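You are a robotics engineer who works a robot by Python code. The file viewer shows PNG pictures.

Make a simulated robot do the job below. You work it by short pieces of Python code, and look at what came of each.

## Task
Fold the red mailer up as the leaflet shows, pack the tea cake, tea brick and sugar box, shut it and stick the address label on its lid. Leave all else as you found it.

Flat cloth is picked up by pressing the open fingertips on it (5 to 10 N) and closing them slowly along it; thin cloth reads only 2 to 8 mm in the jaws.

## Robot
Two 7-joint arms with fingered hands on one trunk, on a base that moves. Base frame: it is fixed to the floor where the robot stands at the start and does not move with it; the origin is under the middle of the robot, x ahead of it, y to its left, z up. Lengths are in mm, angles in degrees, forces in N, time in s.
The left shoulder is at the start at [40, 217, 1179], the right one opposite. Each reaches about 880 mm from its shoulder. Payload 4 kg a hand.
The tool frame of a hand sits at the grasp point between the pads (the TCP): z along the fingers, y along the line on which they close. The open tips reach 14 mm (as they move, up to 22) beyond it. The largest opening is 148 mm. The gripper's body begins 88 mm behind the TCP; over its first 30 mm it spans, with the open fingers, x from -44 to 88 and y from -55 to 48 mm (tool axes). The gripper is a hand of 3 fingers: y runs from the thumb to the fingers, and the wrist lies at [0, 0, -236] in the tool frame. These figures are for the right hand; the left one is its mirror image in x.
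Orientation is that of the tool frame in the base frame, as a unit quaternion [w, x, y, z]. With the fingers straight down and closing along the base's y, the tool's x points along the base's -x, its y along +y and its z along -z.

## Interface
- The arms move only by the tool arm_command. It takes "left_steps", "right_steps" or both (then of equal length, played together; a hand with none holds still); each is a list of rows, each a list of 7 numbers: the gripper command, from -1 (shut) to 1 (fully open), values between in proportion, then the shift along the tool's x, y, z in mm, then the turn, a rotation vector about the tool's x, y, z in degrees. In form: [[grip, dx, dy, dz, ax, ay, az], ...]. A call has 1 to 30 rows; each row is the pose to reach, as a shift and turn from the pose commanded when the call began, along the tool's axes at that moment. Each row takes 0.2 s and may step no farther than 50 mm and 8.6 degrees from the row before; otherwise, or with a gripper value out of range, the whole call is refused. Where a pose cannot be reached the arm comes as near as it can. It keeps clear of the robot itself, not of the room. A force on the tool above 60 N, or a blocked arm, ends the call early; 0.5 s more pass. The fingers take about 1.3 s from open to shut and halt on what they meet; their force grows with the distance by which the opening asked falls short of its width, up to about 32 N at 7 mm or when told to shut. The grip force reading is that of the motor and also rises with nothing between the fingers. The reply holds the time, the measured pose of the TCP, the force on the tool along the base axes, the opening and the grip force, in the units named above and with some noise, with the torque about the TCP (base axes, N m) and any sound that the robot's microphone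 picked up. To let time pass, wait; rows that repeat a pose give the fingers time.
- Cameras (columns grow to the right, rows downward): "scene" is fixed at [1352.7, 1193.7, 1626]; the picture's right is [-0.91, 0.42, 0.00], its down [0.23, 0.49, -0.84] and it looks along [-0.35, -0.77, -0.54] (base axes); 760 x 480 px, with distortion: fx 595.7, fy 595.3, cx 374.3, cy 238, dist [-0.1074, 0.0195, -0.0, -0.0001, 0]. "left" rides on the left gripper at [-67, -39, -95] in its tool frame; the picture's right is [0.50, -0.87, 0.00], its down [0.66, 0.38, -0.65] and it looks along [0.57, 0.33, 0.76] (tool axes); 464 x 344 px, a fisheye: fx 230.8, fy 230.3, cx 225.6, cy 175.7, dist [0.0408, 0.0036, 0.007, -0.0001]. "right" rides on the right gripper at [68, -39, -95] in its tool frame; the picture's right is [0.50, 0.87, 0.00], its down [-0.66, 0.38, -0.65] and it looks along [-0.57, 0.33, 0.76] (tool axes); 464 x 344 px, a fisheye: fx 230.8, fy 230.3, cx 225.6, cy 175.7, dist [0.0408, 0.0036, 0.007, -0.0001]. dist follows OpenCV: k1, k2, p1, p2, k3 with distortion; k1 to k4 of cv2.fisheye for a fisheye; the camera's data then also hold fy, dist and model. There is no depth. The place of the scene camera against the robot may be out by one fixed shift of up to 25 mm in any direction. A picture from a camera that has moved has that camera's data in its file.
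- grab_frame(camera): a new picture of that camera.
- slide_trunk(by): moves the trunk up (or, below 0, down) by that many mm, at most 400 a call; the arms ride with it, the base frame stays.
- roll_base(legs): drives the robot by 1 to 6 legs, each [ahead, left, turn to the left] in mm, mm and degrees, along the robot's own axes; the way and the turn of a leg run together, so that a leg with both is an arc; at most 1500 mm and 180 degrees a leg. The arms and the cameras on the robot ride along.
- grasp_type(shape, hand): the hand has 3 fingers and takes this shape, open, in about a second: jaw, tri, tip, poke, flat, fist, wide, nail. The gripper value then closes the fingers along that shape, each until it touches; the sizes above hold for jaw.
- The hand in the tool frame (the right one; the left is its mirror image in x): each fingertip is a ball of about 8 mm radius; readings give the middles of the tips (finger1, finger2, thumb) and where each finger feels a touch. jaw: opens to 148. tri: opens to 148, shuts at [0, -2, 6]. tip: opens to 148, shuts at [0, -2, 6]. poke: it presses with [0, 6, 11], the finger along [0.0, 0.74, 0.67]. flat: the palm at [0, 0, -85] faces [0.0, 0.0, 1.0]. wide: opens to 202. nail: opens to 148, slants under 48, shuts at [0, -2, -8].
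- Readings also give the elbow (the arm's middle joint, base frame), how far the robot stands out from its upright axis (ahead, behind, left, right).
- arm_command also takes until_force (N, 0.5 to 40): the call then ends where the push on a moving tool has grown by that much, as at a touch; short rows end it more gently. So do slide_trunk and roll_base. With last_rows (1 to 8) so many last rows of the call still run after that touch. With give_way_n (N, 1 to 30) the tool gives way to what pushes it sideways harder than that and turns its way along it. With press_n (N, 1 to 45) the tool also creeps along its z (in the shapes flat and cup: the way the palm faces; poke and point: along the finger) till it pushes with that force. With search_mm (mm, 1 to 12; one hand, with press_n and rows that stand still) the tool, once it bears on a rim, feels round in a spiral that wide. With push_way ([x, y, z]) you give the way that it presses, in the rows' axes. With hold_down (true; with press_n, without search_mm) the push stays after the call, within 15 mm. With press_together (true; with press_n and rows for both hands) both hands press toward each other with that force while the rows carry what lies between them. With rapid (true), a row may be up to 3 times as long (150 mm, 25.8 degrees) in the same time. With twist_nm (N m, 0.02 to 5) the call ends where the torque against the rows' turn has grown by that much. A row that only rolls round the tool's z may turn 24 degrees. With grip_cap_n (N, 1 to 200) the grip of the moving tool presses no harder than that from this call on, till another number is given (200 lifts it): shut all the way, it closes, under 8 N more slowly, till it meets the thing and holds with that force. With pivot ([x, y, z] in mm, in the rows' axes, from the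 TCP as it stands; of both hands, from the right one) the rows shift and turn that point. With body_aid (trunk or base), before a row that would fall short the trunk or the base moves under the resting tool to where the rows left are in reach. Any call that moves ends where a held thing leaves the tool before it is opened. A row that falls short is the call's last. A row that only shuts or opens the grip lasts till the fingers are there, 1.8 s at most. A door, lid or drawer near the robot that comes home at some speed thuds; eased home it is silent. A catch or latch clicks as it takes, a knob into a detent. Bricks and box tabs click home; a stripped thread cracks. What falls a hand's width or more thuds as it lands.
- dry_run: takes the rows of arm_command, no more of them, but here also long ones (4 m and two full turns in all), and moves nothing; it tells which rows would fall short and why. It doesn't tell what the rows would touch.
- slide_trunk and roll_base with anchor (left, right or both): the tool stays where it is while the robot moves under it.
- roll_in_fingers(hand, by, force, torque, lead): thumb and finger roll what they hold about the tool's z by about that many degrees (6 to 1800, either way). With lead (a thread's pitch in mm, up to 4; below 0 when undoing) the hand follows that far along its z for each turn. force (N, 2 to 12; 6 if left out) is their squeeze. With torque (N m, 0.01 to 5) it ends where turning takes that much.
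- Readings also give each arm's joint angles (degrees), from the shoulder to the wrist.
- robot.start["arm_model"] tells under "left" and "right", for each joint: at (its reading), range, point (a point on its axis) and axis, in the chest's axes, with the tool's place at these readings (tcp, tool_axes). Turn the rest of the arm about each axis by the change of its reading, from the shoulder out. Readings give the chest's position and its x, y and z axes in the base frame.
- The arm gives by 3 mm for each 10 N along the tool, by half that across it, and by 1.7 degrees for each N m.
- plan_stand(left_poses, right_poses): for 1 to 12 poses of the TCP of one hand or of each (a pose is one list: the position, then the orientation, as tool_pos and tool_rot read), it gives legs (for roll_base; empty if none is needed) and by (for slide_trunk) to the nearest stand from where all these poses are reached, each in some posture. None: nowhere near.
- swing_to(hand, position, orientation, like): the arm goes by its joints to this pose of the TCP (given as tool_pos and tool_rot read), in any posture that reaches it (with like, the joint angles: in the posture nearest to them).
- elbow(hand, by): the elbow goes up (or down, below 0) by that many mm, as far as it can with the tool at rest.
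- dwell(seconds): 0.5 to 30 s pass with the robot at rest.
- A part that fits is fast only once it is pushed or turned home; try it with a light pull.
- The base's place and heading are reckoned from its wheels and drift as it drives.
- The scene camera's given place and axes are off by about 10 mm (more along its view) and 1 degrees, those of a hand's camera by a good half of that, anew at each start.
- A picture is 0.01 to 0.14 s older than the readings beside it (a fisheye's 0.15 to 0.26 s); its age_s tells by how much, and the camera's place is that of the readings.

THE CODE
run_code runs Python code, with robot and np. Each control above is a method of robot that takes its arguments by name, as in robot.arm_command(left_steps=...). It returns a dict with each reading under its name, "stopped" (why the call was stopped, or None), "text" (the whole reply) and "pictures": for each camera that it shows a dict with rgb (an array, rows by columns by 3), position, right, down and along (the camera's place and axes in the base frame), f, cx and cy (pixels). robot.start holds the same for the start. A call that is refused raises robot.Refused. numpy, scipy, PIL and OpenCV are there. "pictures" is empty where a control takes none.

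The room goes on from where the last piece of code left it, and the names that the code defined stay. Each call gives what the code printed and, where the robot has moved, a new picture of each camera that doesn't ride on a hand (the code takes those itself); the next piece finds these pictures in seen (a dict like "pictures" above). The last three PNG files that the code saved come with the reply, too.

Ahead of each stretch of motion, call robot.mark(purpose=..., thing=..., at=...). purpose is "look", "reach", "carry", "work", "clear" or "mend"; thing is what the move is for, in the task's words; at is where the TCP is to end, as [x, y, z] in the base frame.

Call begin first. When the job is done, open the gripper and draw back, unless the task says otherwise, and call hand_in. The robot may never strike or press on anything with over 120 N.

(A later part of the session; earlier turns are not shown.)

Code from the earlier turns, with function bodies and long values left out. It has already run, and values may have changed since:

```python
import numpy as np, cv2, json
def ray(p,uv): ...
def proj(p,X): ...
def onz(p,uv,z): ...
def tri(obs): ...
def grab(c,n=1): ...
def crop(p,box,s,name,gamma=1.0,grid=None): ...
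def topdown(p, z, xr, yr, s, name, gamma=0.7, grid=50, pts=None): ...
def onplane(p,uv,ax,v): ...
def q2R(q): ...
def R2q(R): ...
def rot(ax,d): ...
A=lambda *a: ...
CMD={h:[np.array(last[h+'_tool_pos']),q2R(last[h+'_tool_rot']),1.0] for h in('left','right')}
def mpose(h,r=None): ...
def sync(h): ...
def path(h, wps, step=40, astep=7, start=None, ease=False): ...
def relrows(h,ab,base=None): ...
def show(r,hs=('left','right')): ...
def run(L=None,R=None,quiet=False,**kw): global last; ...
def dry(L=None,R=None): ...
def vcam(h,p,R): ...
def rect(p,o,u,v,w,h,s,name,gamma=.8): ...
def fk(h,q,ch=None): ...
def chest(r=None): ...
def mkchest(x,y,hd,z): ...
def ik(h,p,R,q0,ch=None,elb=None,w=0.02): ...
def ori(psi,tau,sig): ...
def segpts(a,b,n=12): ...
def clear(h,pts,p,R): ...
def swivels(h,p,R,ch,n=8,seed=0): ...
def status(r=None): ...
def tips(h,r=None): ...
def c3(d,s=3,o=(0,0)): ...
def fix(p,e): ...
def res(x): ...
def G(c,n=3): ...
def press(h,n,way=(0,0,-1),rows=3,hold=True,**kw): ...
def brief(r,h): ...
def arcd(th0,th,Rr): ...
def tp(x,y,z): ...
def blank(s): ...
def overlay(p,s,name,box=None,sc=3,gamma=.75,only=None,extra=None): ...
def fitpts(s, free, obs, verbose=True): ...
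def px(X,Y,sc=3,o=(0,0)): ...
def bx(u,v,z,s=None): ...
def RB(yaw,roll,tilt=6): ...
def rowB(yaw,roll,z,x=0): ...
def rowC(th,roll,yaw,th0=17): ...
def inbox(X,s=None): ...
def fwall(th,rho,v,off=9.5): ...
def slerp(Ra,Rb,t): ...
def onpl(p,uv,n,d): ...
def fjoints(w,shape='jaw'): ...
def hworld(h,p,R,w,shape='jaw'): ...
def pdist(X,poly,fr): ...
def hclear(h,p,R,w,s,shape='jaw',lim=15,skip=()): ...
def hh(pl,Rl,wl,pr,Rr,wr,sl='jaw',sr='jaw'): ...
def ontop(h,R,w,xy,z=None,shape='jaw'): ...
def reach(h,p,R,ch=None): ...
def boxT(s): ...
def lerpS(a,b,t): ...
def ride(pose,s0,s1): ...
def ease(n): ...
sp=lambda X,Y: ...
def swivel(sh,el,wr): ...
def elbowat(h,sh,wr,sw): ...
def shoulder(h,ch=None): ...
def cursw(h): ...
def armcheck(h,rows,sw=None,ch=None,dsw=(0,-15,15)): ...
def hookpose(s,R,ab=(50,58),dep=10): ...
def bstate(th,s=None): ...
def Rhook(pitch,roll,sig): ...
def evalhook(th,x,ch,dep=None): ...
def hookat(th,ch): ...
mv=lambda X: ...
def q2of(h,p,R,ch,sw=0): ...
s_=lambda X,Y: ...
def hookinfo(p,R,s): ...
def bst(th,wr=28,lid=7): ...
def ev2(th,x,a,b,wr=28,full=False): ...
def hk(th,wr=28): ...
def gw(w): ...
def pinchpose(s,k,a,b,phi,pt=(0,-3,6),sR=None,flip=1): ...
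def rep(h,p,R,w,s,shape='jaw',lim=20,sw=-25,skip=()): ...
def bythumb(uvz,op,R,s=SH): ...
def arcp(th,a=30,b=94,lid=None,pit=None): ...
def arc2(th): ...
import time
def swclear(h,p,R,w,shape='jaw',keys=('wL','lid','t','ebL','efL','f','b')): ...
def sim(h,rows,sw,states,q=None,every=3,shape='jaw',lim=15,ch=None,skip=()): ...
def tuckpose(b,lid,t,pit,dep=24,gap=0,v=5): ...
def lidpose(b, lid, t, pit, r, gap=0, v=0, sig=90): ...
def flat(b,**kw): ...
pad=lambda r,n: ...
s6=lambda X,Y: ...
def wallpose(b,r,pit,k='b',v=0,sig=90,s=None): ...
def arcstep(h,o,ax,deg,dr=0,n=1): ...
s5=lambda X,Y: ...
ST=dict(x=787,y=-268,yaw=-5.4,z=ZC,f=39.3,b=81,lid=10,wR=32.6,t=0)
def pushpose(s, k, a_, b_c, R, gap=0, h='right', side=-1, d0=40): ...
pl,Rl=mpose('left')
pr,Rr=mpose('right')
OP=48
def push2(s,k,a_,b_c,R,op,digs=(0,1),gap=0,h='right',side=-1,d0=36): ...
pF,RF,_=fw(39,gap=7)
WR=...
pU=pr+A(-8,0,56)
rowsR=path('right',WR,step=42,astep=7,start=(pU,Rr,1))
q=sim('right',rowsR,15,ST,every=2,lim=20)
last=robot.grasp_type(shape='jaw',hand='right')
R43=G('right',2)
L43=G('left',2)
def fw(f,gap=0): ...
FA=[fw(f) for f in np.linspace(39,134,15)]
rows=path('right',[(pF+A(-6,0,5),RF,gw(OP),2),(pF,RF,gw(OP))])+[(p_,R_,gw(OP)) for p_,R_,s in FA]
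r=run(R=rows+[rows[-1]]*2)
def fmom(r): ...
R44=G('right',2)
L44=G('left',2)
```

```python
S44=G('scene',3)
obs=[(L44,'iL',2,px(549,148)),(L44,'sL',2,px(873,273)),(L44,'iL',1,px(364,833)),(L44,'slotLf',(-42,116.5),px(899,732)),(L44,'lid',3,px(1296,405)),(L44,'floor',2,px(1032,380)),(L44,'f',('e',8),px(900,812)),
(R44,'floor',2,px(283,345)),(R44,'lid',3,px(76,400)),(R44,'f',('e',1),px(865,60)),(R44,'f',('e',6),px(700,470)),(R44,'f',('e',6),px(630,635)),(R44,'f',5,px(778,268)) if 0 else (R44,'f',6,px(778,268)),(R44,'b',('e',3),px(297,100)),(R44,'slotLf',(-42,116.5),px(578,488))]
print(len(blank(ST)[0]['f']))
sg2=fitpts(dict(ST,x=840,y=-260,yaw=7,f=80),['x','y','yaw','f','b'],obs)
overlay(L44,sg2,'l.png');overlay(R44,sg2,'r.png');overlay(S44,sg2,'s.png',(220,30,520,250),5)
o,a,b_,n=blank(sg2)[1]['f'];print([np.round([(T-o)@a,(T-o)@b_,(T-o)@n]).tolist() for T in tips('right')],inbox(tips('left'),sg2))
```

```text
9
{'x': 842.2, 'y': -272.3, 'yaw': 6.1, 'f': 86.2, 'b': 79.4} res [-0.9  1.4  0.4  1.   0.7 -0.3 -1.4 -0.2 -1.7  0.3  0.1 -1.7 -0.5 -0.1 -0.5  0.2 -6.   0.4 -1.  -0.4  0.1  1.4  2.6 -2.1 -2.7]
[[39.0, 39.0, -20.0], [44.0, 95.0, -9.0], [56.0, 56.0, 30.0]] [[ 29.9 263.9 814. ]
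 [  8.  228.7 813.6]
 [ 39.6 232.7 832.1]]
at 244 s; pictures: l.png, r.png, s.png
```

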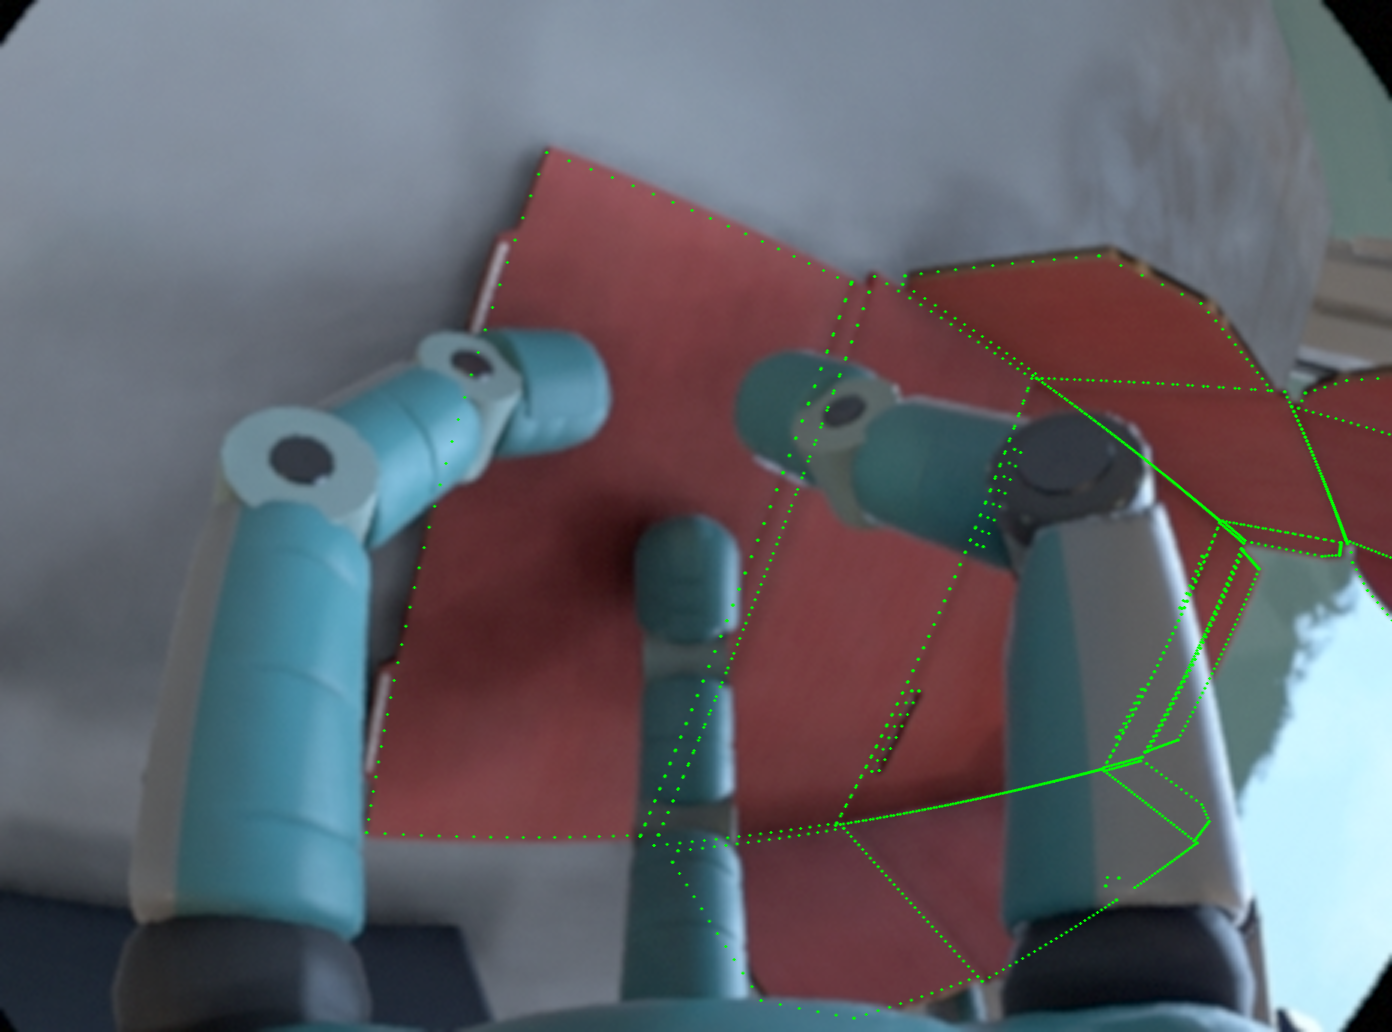

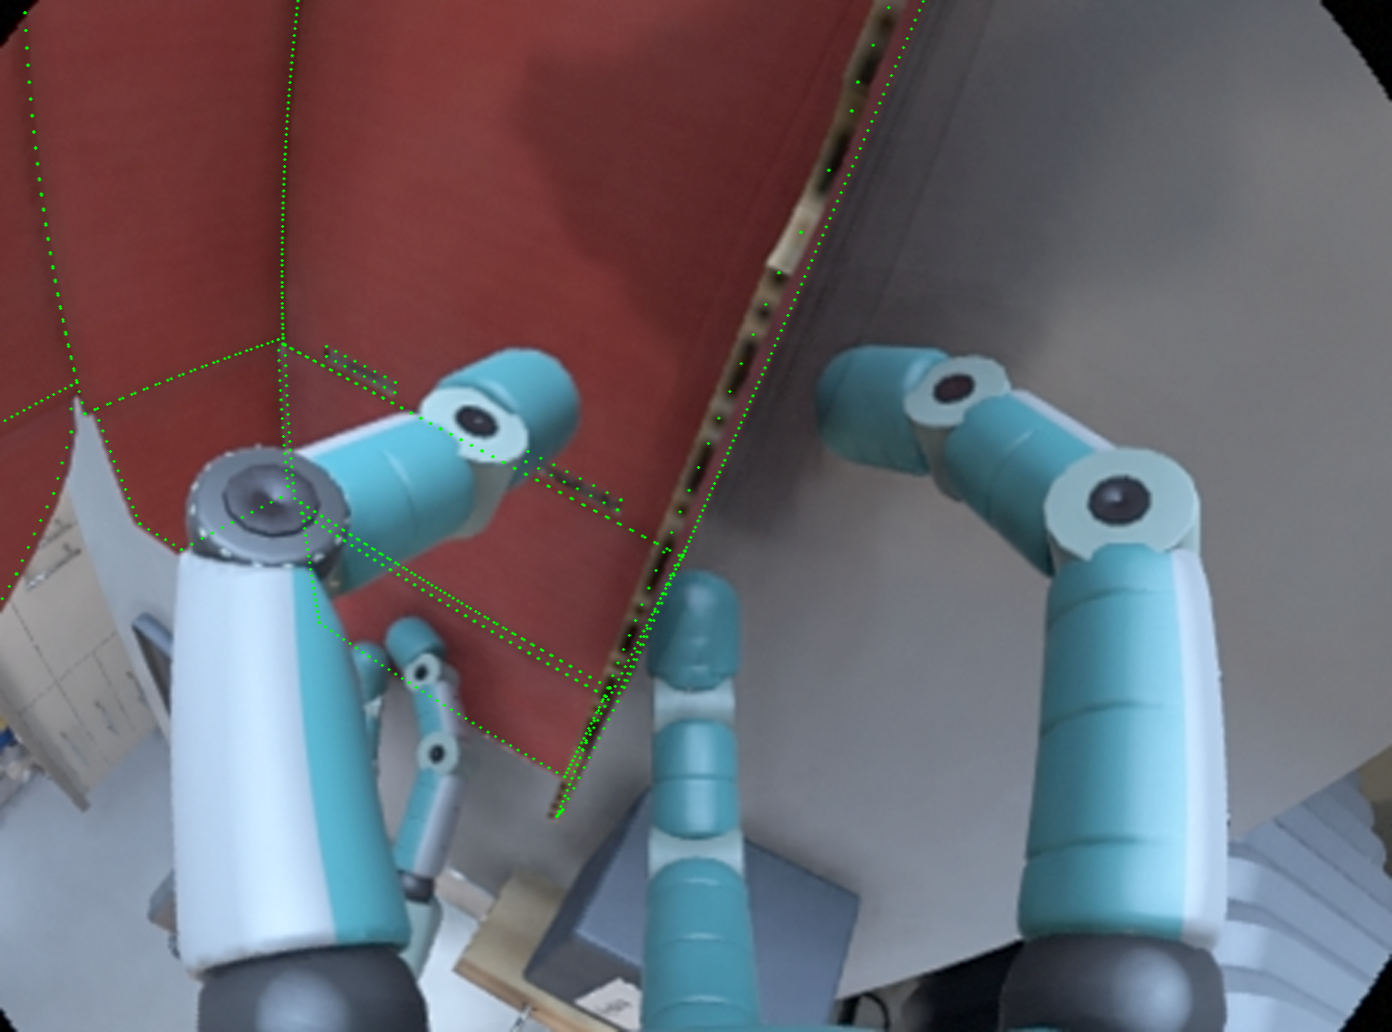

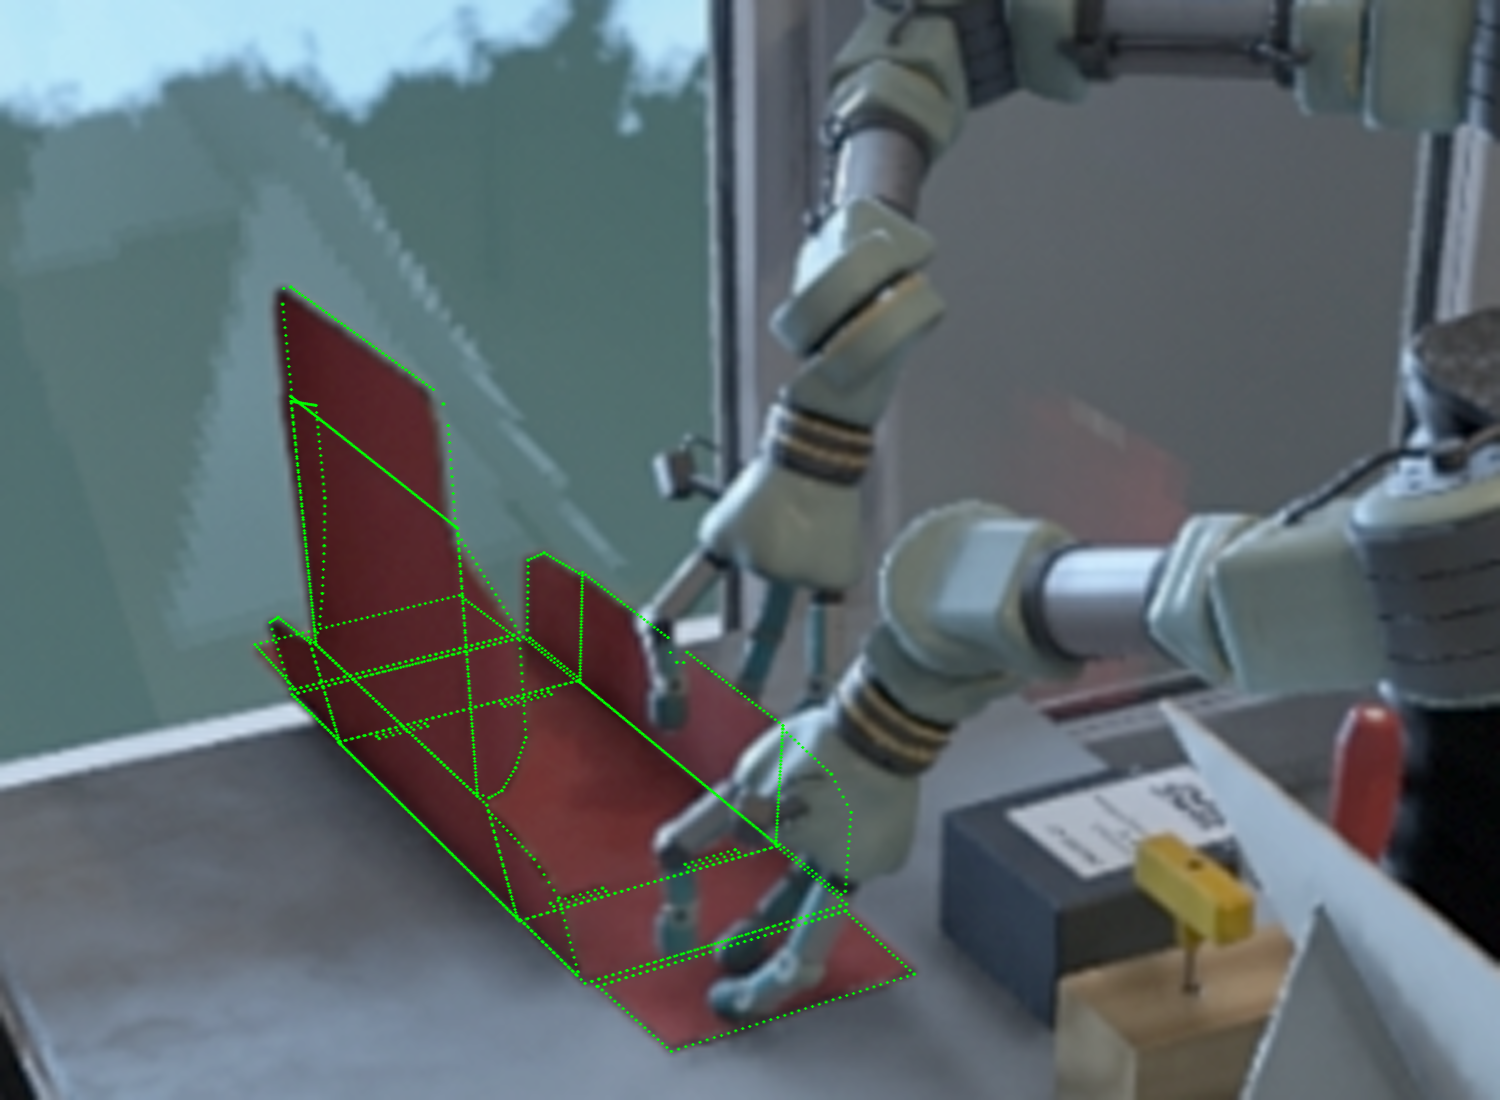

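```python
ST.update(x=842,y=-272,yaw=6.1,b=80,f=46)
robot.mark(purpose='mend',thing='front wall of the red mailer',at=[790,-200,860])
r=press('left',35,quiet=True)
Rf=CMD['right'][1]
def fw(f,r_,gap=0,v=108):
    s=dict(ST,f=f);return push2(s,'f',r_,v,Rf,OP,digs=(1,),gap=gap),Rf,s
FA=[fw(78,50,v=99),fw(68,58,v=104),fw(62,64)]+[fw(f,np.interp(f,[62,140],[64,55])) for f in np.linspace(69,132,10)]
pl,Rl=mpose('left')
print([(hh(pl,Rl,24,p_,R_,OP)[0],hclear('right',p_,R_,OP,s,'jaw',5),hclear('left',pl,Rl,24,s,'jaw',20,skip=('iL','rL','sL'))) for p_,R_,s in FA[::3]])
rows=[(p_,R_,gw(OP)) for p_,R_,s in FA]
r=run(R=rows[:8]+[rows[7]]*2)
def fmom(r):
    o,a,b_,n=blank(ST)[1]['f'];T=tips('right')[1];Fm=np.array(r['right_mean force']);return np.cross(T-o,-Fm)@b_/1000
print(fmom(r),FA[7][2]['f'])
R45=G('right',1);overlay(R45,FA[7][2],'r.png')
```

```text
[(127, {'f': (0, 'tip1')}, {}), (128, {'f': (0, 'tip1'), 'efL': (4, 'f1.2')}, {}), (115, {'f': (0, 'tip1')}, {}), (104, {'f': (0, 'tip1')}, {}), (99, {'f': (0, 'tip1')}, {})]
t 247.6 stopped: None
  right [ 758.2 -206.5  866.6] err [ 0.9 -3.2 -4.9] aerr 0.4 F [-5.3, -0.2, -1.3] w 48.2 gf 0.1 elb [510.6, -429.5, 1183.3] q [89, 50, -110, 109, -136, 67, 56]
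  extra {'left_mean force': [0.49, -2.37, 34.62], 'left_still pressing with': 35, 'left_touch': [[-11.9, 13.3, 14.0], [13.2, 13.0, 13.9], None], 'right_mean force': [-4.95, 0.33, -0.46], 'right_touch': [None, [-30.1, 13.4, 15.4], None], "right joints allow a turn about the tool's z of": [150.0, -250.0], 'stops so far': 2}
0.2738137192372245 97.0
at 248 s; pictures: scene, r.png
```

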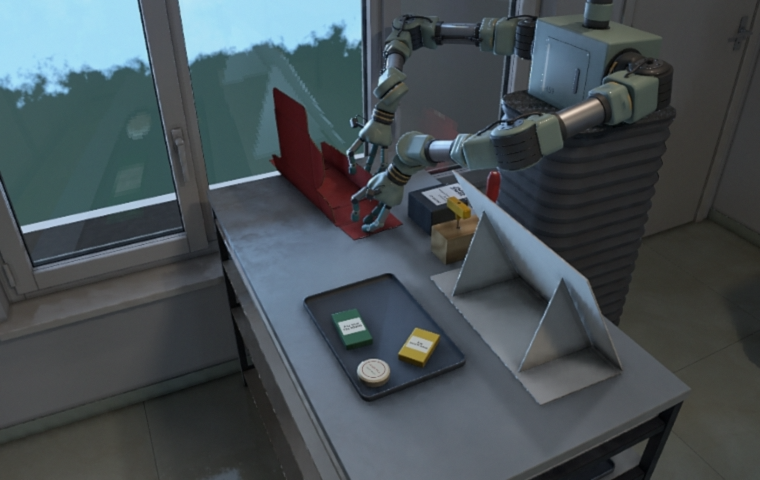

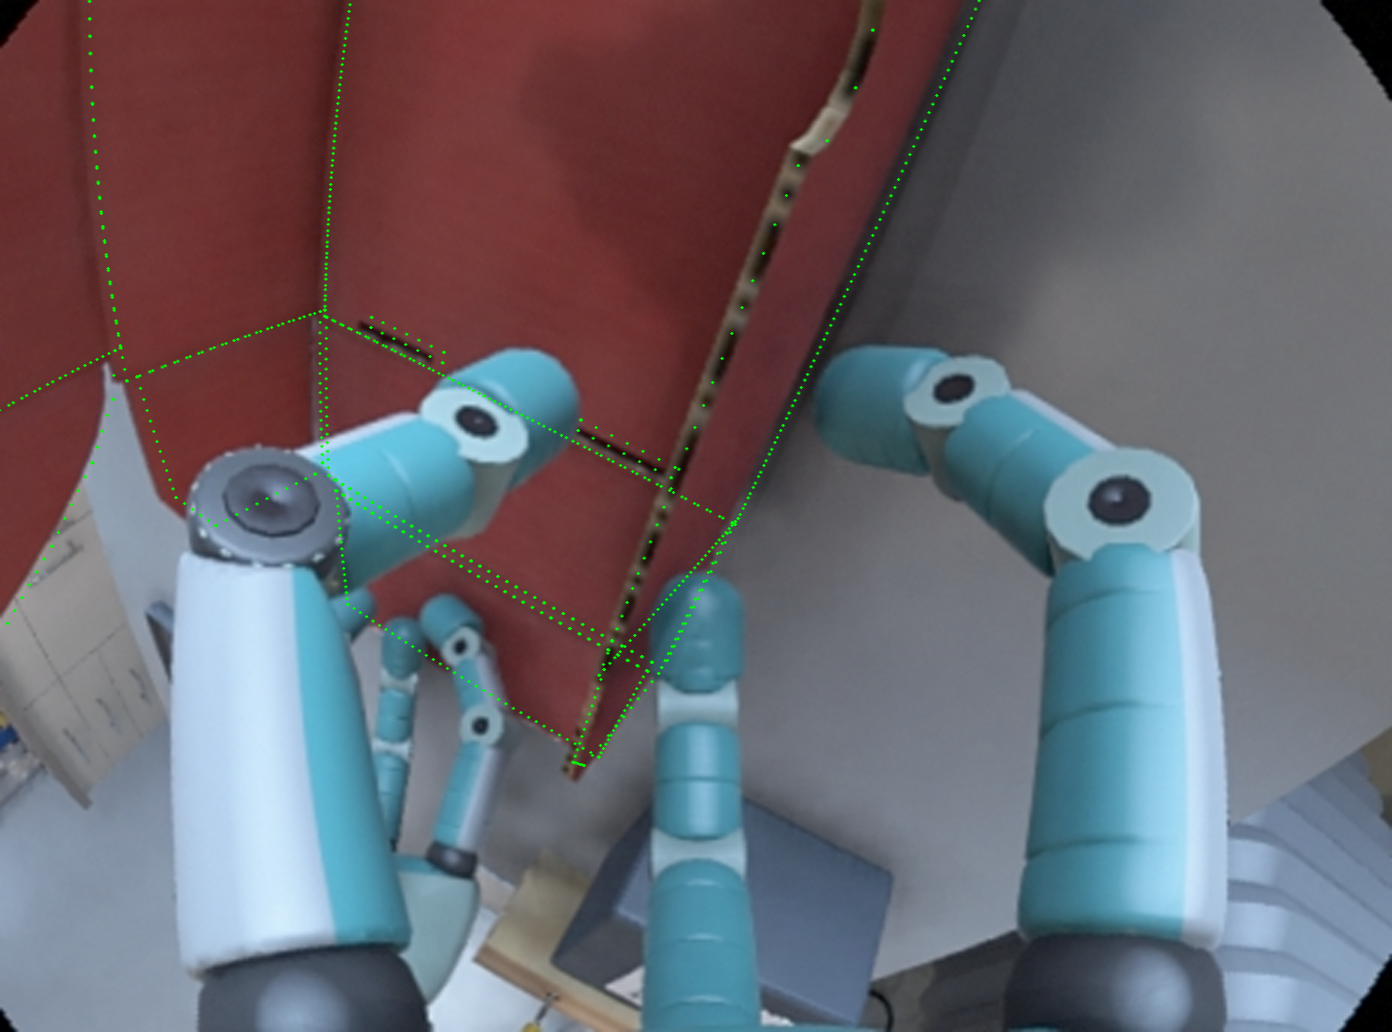

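```python
sync('right');CMD['right'][1]=Rf
FA=[fw(f,np.interp(f,[97,140],[57,53]),v=106) for f in (104,111,118,125,131,135)]
rows=[(p_,R_,gw(OP)) for p_,R_,s in FA]
robot.mark(purpose='work',thing='front wall of the red mailer',at=rows[-1][0].round().tolist())
r=run(R=rows+[rows[-1]]*2);print(135,fmom(r))
for f in(139,142):
    if fmom(r)>.42: break
    p_,R_,s=fw(f,53,v=106);r=run(R=[(p_,R_,gw(OP))]*3,quiet=True);print(f,fmom(r),r['right_mean force'])
R46=G('right',2);overlay(R46,dict(ST,f=140),'r.png');L46=G('left',2);overlay(L46,dict(ST,f=140),'l.png')
```

```text
t 250.2 stopped: None
  right [ 789.9 -204.   857. ] err [-0.8 -2.2  1.4] aerr 0.3 F [-2.2, -1.7, 1.2] w 47.5 gf 0.0 elb [525.7, -410.4, 1173.1] q [87, 46, -109, 101, -133, 65, 52]
  extra {'left_mean force': [0.77, -2.61, 35.0], 'left_still pressing with': 35, 'left_touch': [[-12.0, 13.3, 14.9], [13.1, 14.2, 15.3], None], 'right_mean force': [-3.54, -1.06, 1.65], 'right_touch': [None, [-28.0, 9.6, 13.5], None], "right joints allow a turn about the tool's z of": [150.0, -250.0], 'stops so far': 2}
135 0.22181066724242432
139 0.26568061539937854 [-3.02, -2.61, 3.52]
142 0.43548009186659825 [-5.01, -2.96, 6.05]
at 252 s; pictures: scene, r.png, l.png
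```

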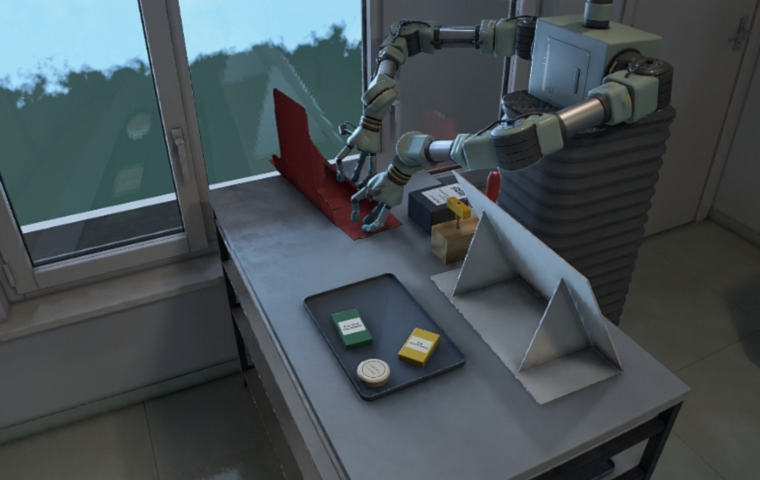

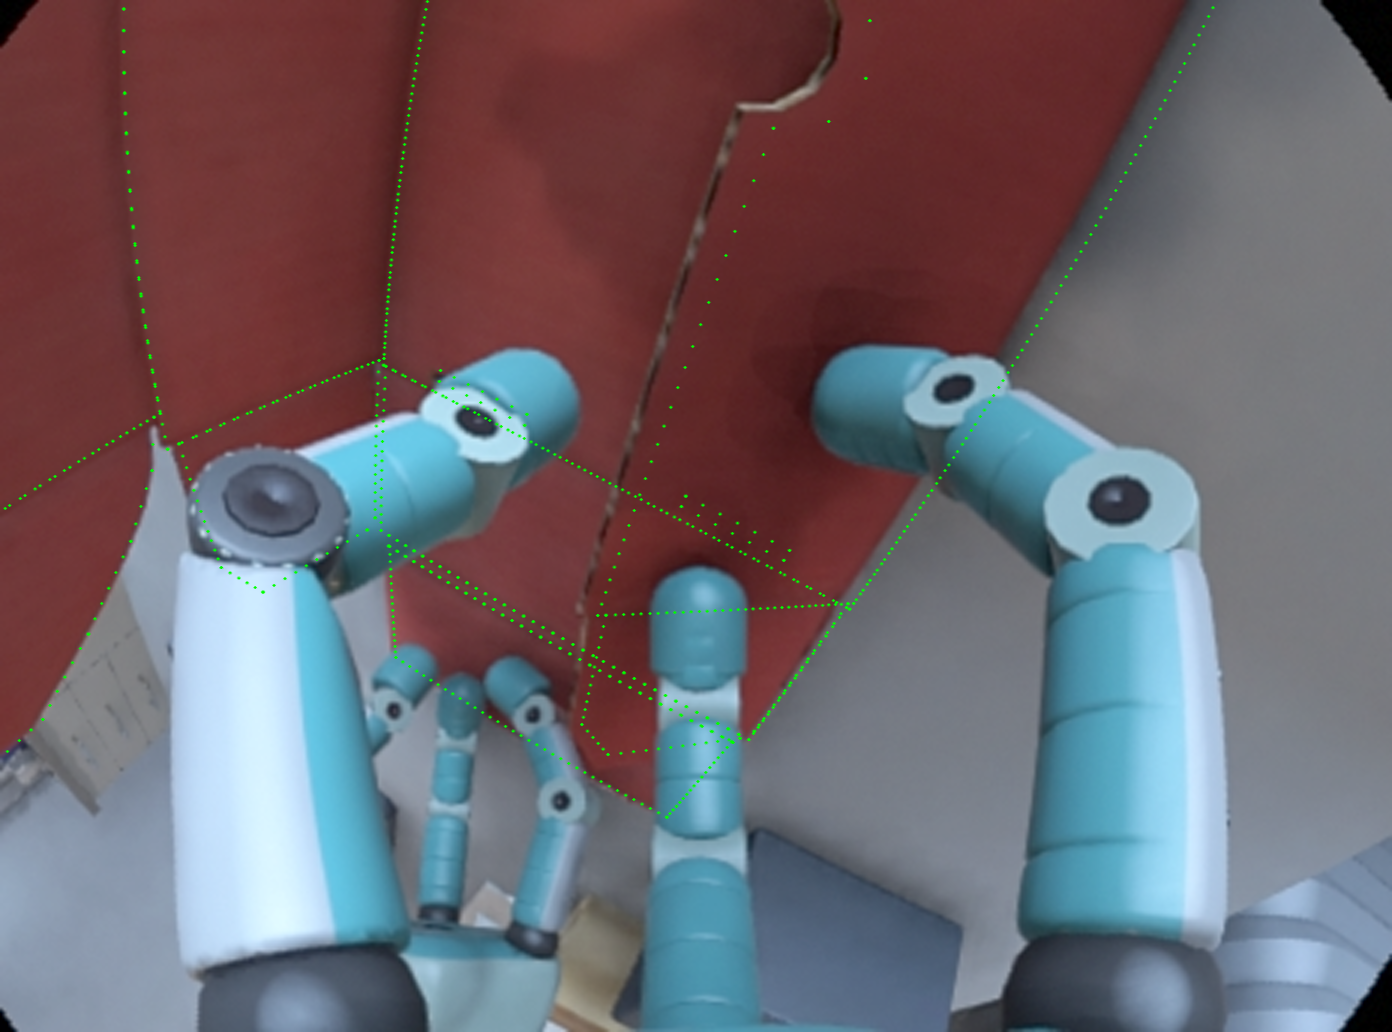

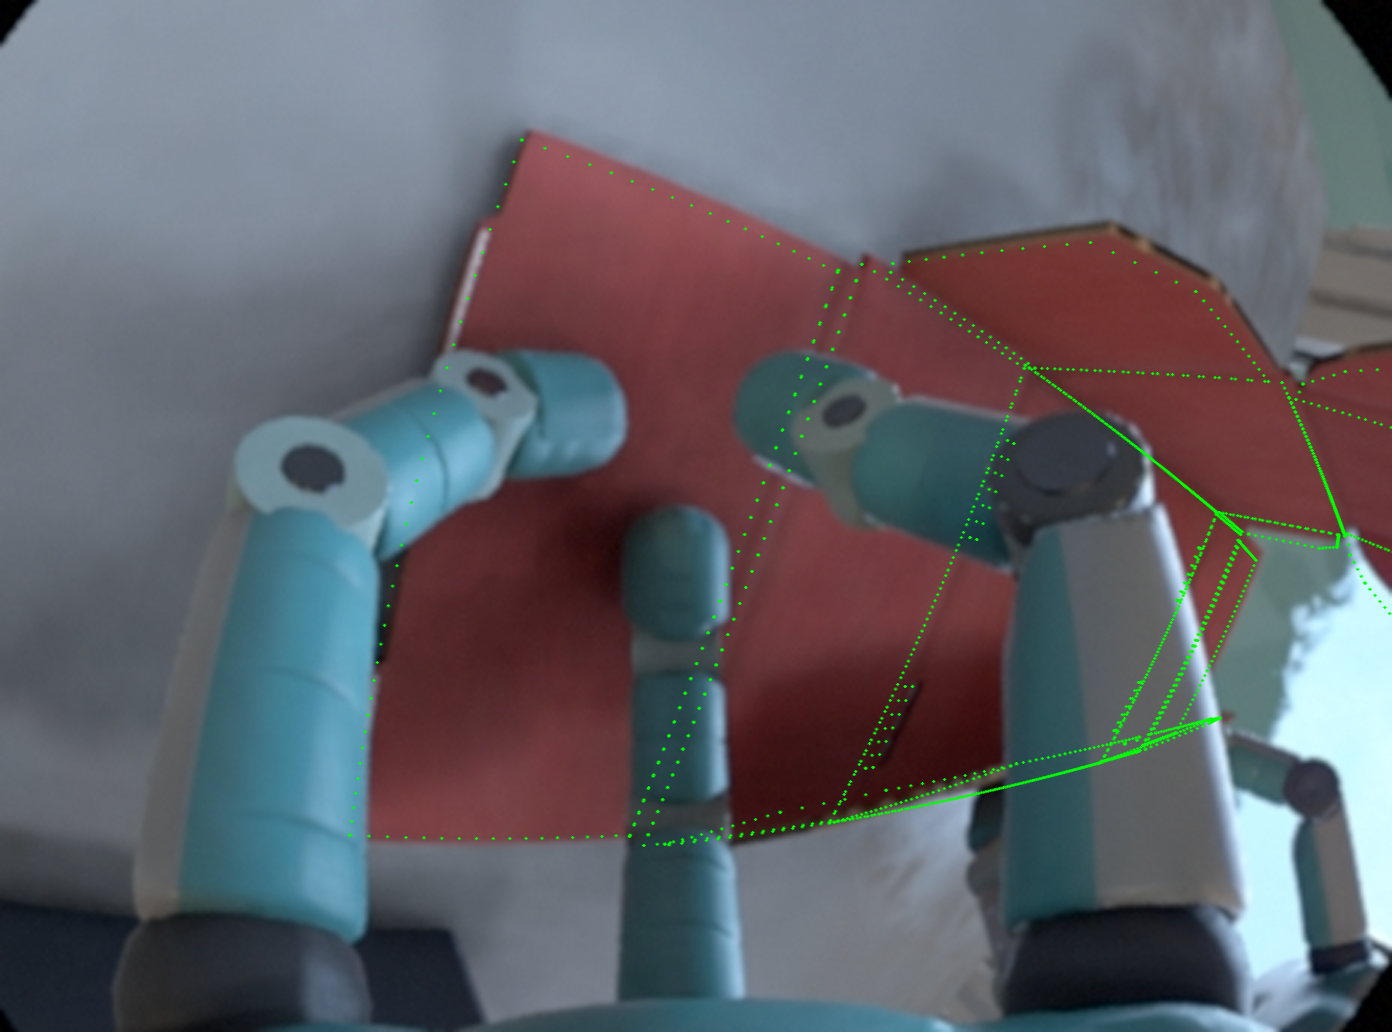

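```python
ST.update(x=845,y=-272,yaw=6.7)
FA=[fw(f,np.interp(f,[70,140],[62,53]),v=106) for f in (134,124,113,102,91,81,72,66)]
rows=[(p_,R_,gw(OP)) for p_,R_,s in FA]
pU=rows[-1][0]+A(2,-6,45)
robot.mark(purpose='clear',thing='front wall of the red mailer',at=pU.round().tolist())
r=run(R=rows+[(rows[-1][0]+A(0,-1,18),Rf,gw(OP)),(pU,Rf,gw(OP))]);time.sleep(.5)
R47=G('right',2);overlay(R47,dict(ST,f=78),'r.png');L47=G('left',2);overlay(L47,dict(ST,f=78),'l.png')
ST['f']=78
qL=np.array(last['left_joint angles']);shL=shoulder('left')
for u_,v_,hd,tau,sig in((0,70,-55,36,90),(0,70,-65,38,90),(5,70,-65,42,90),(0,70,-75,42,90),(-5,70,-70,40,90)):
    R=ori(ST['yaw']+hd,tau,sig);p=ontop('left',R,36,bx(u_,v_,0));out=[]
    for dy in(0,72):
        pp=p+A(0,dy,0);el=elbowat('left',shL,pp-236*R[:,2],20);q,err,pts=ik('left',pp,R,qL,elb=el);c=clear('left',pts,pp,R);c.pop('ymin');out.append((reach('left',pp,R),q.round().astype(int).tolist(),round(err,1),c))
    X,rad,tag=hworld('left',p,R,36)
    print((u_,v_,hd,tau,sig),p.round(),hclear('left',p,R,36,ST,'jaw',30,skip=('floor',)),[inbox(X[tag==t][0]).round().tolist() for t in('tip0','tip1')]);[print('    ',o) for o in out]
```

```text
t 255.8 stopped: None
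  right [ 729.7 -217.   907.7] err [-0.3 -1.  -0.6] aerr 0.1 F [0.1, -0.3, -0.7] w 47.7 gf 0.1 elb [486.2, -448.2, 1202.4] q [94, 55, -109, 117, -136, 73, 55]
  extra {'left_still pressing with': 35, 'left_touch': [[-12.8, 13.2, 14.0], [12.6, 14.1, 14.8], None], "right joints allow a turn about the tool's z of": [150.0, -250.0], 'stops so far': 2}
(0, 70, -55, 36, 90) [ 837. -202.  823.] {'f': (15, 'f0.0'), 'efL': (25, 'f0.0'), 'sL': (16, 'f1.1')} [[-22.0, 63.0, 810.0], [14.0, 89.0, 810.0]]
     (634, [70, -20, -93, 34, -124, 48, 0], np.float64(1.4), {'sd': 25, 'T': 102, 'leaf': 116, 'disp': 89})
     (595, [80, -7, -113, 57, -115, 38, 21], np.float64(0.0), {'sd': 56, 'T': 83, 'leaf': 67, 'disp': 51})
(0, 70, -65, 38, 90) [ 837. -202.  823.] {'f': (17, 'f0.0'), 'efL': (26, 'f0.0'), 'lid': (28, 'cam'), 'wL': (24, 'cam'), 'sL': (17, 'f1.1')} [[-23.0, 66.0, 810.0], [18.0, 85.0, 810.0]]
     (636, [72, -20, -99, 30, -101, 42, -20], np.float64(0.1), {'sd': 29, 'T': 97, 'leaf': 114, 'disp': 85})
     (600, [79, -5, -111, 54, -101, 34, -2], np.float64(0.0), {'sd': 51, 'T': 72, 'leaf': 60, 'disp': 53})
(5, 70, -65, 42, 90) [ 842. -202.  823.] {'f': (21, 'f0.0'), 'efL': (28, 'f0.0'), 'lid': (30, 'cam'), 'wL': (22, 'cam'), 'sL': (16, 'f1.1')} [[-18.0, 66.0, 810.0], [23.0, 85.0, 810.0]]
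     (632, [72, -17, -103, 34, -98, 35, -16], np.float64(0.1), {'sd': 20, 'T': 85, 'leaf': 100, 'disp': 75})
     (597, [78, -3, -112, 56, -102, 28, 2], np.float64(0.1), {'sd': 50, 'T': 60, 'leaf': 54, 'disp': 49})
(0, 70, -75, 42, 90) [ 837. -202.  823.] {'f': (21, 'f0.0'), 'efL': (25, 'f0.0'), 'lid': (20, 'cam'), 'wL': (17, 'cam'), 'sL': (18, 'f1.1')} [[-23.0, 70.0, 810.0], [20.0, 81.0, 810.0]]
     (641, [68, -20, -85, 23, -97, 45, -49], np.float64(0.1), {'sd': 18, 'T': 81, 'leaf': 113, 'disp': 79})
     (608, [75, -3, -105, 50, -85, 34, -32], np.float64(0.1), {'sd': 38, 'T': 56, 'leaf': 45, 'disp': 55})
(-5, 70, -70, 40, 90) [ 832. -203.  823.] {'f': (14, 'f0.0'), 'efL': (21, 'f0.0'), 'lid': (29, 'cam'), 'wL': (26, 'cam'), 'sL': (17, 'f1.1')} [[-28.0, 68.0, 810.0], [14.0, 83.0, 810.0]]
     (634, [72, -18, -99, 32, -95, 40, -28], np.float64(0.1), {'sd': 21, 'T': 87, 'leaf': 103, 'disp': 79})
     (599, [78, -3, -110, 55, -94, 32, -12], np.float64(0.1), {'sd': 50, 'T': 64, 'leaf': 53, 'disp': 49})
at 256 s; pictures: scene, r.png, l.png
```

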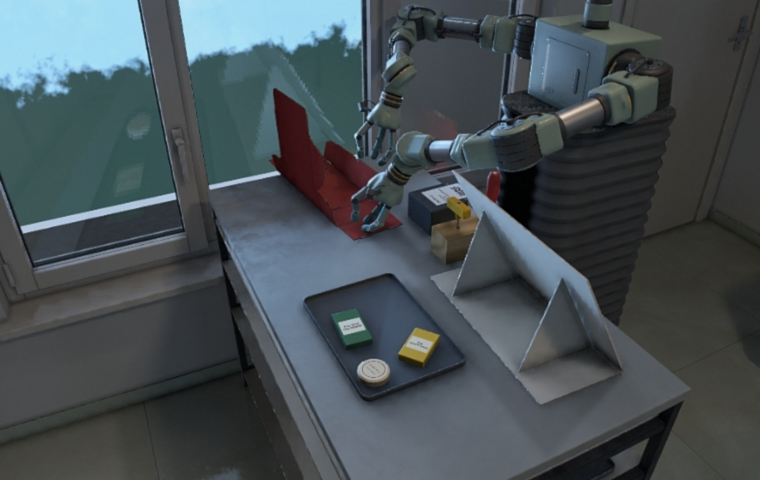

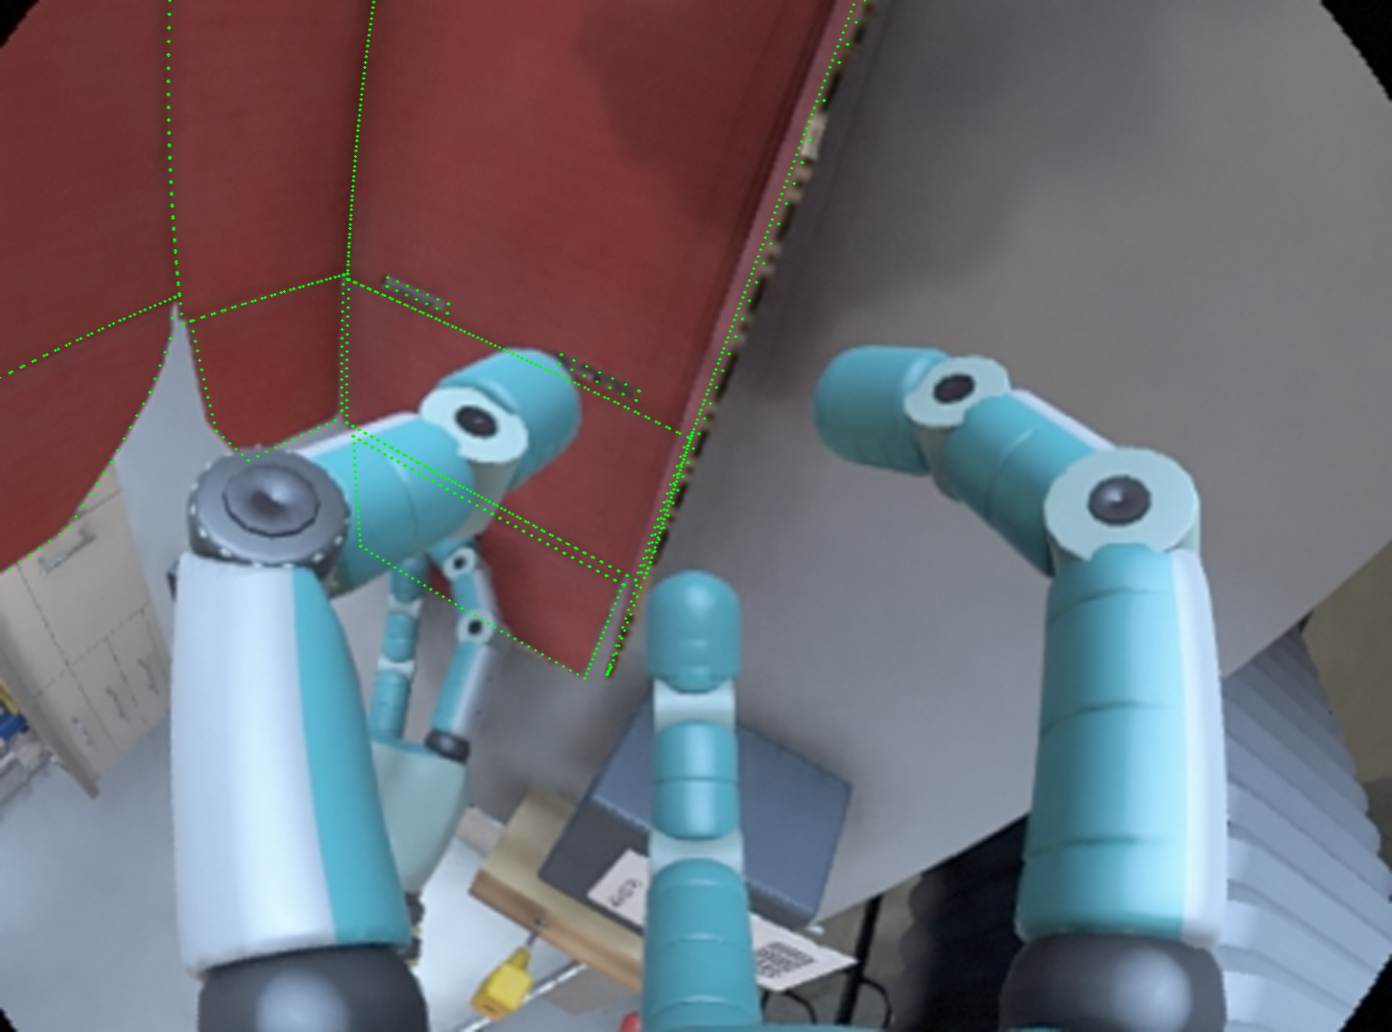

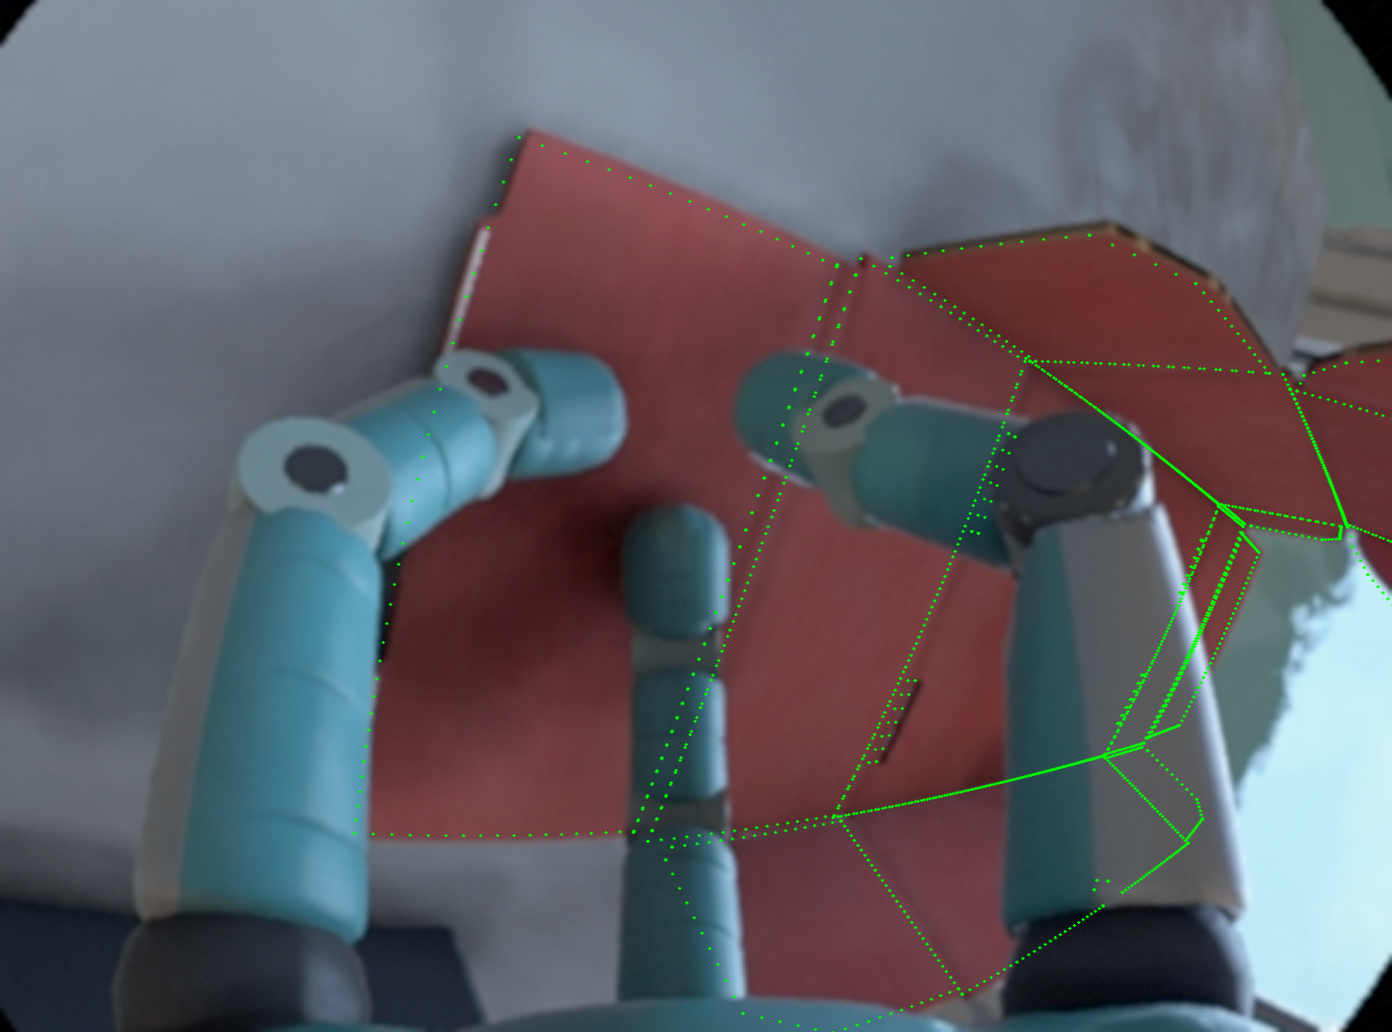

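```python
ST['f']=77
RH3=ori(ST['yaw']-58,38,90);pH3=ontop('left',RH3,36,bx(2,86,0))
ST1=dict(ST,x=838,y=-200,yaw=0)
pH4,RH4=ride((pH3,RH3),ST,ST1);print(pH3,pH4,cursw('left'),cursw('right'))
pl,Rl=mpose('left')
rowsL=path('left',[(pl+A(0,0,50),Rl,gw(30),2),((pl+pH3)/2+A(5,0,58),slerp(Rl,RH3,.6),gw(36)),(pH3+A(0,0,44),RH3,gw(36))],step=35)
sim('left',rowsL+[(pH3,RH3,gw(36)),(pH4,RH4,gw(36))],10,ST,every=1,skip=('floor',))
def earst(w,sd,e,base):
    w0=base[w];return dict(base,**{'e'+w+sd:e,w:np.interp(e,[0,14,25,60,90,120,145],[w0,93,93,89,w0,w0-8,w0-14])})
def earpose(w,e,base,gap=0,st=None):
    s=st or earst(w,'R',e,base)
    pit=np.interp(e,[0,25,60,100,145],[52,46,34,28,28] if w=='b' else [36,33,27,20,18]);R=ori(base['yaw'],pit,90)
    a_=np.interp(e,[0,40],[63,56]) if w=='b' else 56
    return pushpose(s,'e'+w+'R',a_,np.interp(a_,[52,74],[67,54])-14,R,gap),R,s
for w in'bf':
    base=dict(ST1,ebR=80) if w=='f' else ST1
    E=[earpose(w,e,base) for e in(0,14,30,50,70,90,110,130,145)]
    sim('right',[(p_,R_,1) for p_,R_,s in E],28,[s for p_,R_,s in E],every=1,lim=10,shape='poke');print([hh(pH4,RH4,36,p_,R_,0,'jaw','poke')[0] for p_,R_,s in E])
```

```text
[ 837.  -186.4  822.9] [ 840.  -114.   822.9] 8.115679262237881 13.040145419833596
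0 [839. -30. 846.] 545 [81, 6, -106, 76, -140, 60, 43] 0.0 el [ 623.  273. 1135.] {'sd': 71, 'T': 83, 'leaf': 42, 'disp': 51} {}
1 [839. -31. 872.] 538 [84, 7, -105, 78, -138, 62, 42] 0.0 el [ 625.  277. 1151.] {'sd': 88, 'T': 97, 'leaf': 48, 'disp': 66} {}
2 [840. -57. 875.] 548 [84, 4, -105, 75, -135, 58, 38] 0.0 el [ 625.  261. 1150.] {'sd': 90, 'T': 109, 'leaf': 54, 'disp': 67} {}
3 [842. -83. 878.] 559 [84, 1, -105, 71, -131, 55, 33] 0.0 el [ 624.  244. 1149.] {'sd': 90, 'T': 114, 'leaf': 61, 'disp': 72} {}
4 [ 843. -109.  880.] 571 [83, -1, -105, 67, -127, 51, 27] 0.0 el [ 622.  225. 1148.] {'sd': 90, 'T': 118, 'leaf': 66, 'disp': 80} {}
5 [ 841. -134.  876.] 583 [82, -5, -105, 62, -123, 48, 23] 0.0 el [ 618.  203. 1143.] {'sd': 78, 'T': 117, 'leaf': 69, 'disp': 84} {}
6 [ 839. -160.  871.] 596 [81, -9, -105, 56, -118, 45, 17] 0.0 el [ 612.  180. 1137.] {'sd': 67, 'T': 119, 'leaf': 77, 'disp': 92} {}
7 [ 837. -186.  867.] 610 [80, -13, -106, 49, -112, 43, 10] 0.0 el [ 603.  154. 1130.] {'sd': 59, 'T': 121, 'leaf': 91, 'disp': 101} {}
8 [ 837. -186.  823.] 622 [75, -15, -108, 42, -109, 38, 6] 0.0 el [ 591.  140. 1102.] {'sd': 32, 'T': 94, 'leaf': 95, 'disp': 74} {'sL': (9, 'f1.2')}
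9 [ 840. -114.  823.] 595 [77, -2, -107, 57, -106, 36, -2] 0.0 el [ 614.  224. 1108.] {'sd': 51, 'T': 64, 'leaf': 48, 'disp': 51} {'sL': (0, 'tip0'), 'rL': (11, 'f1.1'), 'iL': (13, 'f1.1')}
0 [ 936. -384.  849.] 578 [79, 47, -113, 64, -143, 17, 61] 0.0 el [ 511. -418. 1134.] {'ymin': -487, 'disp': 315} {'ebR': (0, 'f2.1')}
1 [ 907. -382.  854.] 555 [84, 51, -119, 73, -144, 21, 62] 0.0 el [ 498. -434. 1156.] {'ymin': -503, 'disp': 311} {'ebR': (0, 'tip2'), 'wR': (1, 'palm')}
2 [ 892. -376.  855.] 546 [88, 51, -122, 76, -134, 25, 54] 0.0 el [ 498. -436. 1170.] {'ymin': -505, 'disp': 307} {'ebR': (0, 'tip2'), 'wR': (-1, 'f2.0')}
3 [ 879. -364.  858.] 542 [91, 50, -123, 77, -121, 32, 40] 0.0 el [ 503. -432. 1185.] {'ymin': -501, 'disp': 298} {'ebR': (0, 'tip2'), 'wR': (-3, 'f2.0')}
4 [ 870. -349.  861.] 540 [93, 49, -124, 78, -115, 38, 33] 0.0 el [ 510. -425. 1194.] {'ymin': -495, 'disp': 286} {'ebR': (0, 'tip2'), 'wR': (6, 'f2.0')}
5 [ 870. -330.  867.] 540 [95, 46, -124, 78, -112, 42, 31] 0.0 el [ 521. -415. 1202.] {'ymin': -484, 'disp': 273} {'ebR': (0, 'tip2')}
6 [ 875. -311.  871.] 543 [95, 44, -124, 77, -111, 45, 30] 0.0 el [ 532. -402. 1205.] {'ymin': -471, 'disp': 260} {'ebR': (0, 'f2.2')}
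7 [ 887. -292.  872.] 550 [95, 40, -123, 75, -110, 46, 31] 0.0 el [ 545. -386. 1204.] {'ymin': -456, 'disp': 249} {'ebR': (0, 'tip2')}
8 [ 900. -280.  870.] 559 [94, 38, -123, 71, -109, 46, 29] 0.0 el [ 555. -373. 1199.] {'ymin': -442, 'disp': 245} {'ebR': (0, 'tip2')}
[177, 173, 168, 159, 147, 129, 109, 89, 77]
0 [ 724. -376.  852.] 422 [97, 71, -130, 110, -151, 42, 57] 0.0 el [ 388. -504. 1193.] {'ymin': -574, 'disp': 290} {'efR': (0, 'f2.1')}
1 [ 758. -378.  858.] 451 [100, 66, -132, 103, -141, 39, 53] 0.0 el [ 419. -490. 1205.] {'ymin': -560, 'disp': 293} {'efR': (0, 'f2.2')}
2 [ 773. -375.  857.] 467 [100, 63, -131, 99, -133, 40, 47] 0.0 el [ 437. -481. 1207.] {'ymin': -550, 'disp': 292} {'efR': (0, 'f2.2')}
3 [ 789. -366.  858.] 485 [99, 59, -130, 94, -124, 42, 39] 0.0 el [ 459. -467. 1210.] {'ymin': -536, 'disp': 285} {'f': (-4, 'f1.1'), 'efR': (-5, 'f1.1')}
4 [ 798. -351.  863.] 496 [100, 55, -129, 91, -117, 46, 34] 0.0 el [ 478. -453. 1215.] {'ymin': -522, 'disp': 275} {'f': (3, 'f1.1'), 'efR': (0, 'f2.2')}
5 [ 798. -330.  870.] 497 [101, 52, -129, 91, -114, 50, 31] 0.0 el [ 492. -441. 1223.] {'ymin': -510, 'disp': 259} {'efR': (0, 'f2.2')}
6 [ 792. -311.  874.] 492 [102, 50, -129, 92, -113, 54, 32] 0.0 el [ 500. -433. 1229.] {'ymin': -502, 'disp': 242} {'efR': (0, 'tip2')}
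7 [ 780. -292.  874.] 478 [103, 49, -129, 96, -115, 55, 37] 0.0 el [ 503. -430. 1232.] {'ymin': -499, 'disp': 223} {'efR': (0, 'tip2')}
8 [ 768. -280.  872.] 466 [103, 49, -129, 99, -118, 56, 40] 0.0 el [ 503. -429. 1233.] {'ymin': -499, 'disp': 210} {'efR': (0, 'tip2')}
[227, 217, 209, 192, 174, 156, 143, 137, 130]
at 256 s; pictures: none, as the robot has not moved
```

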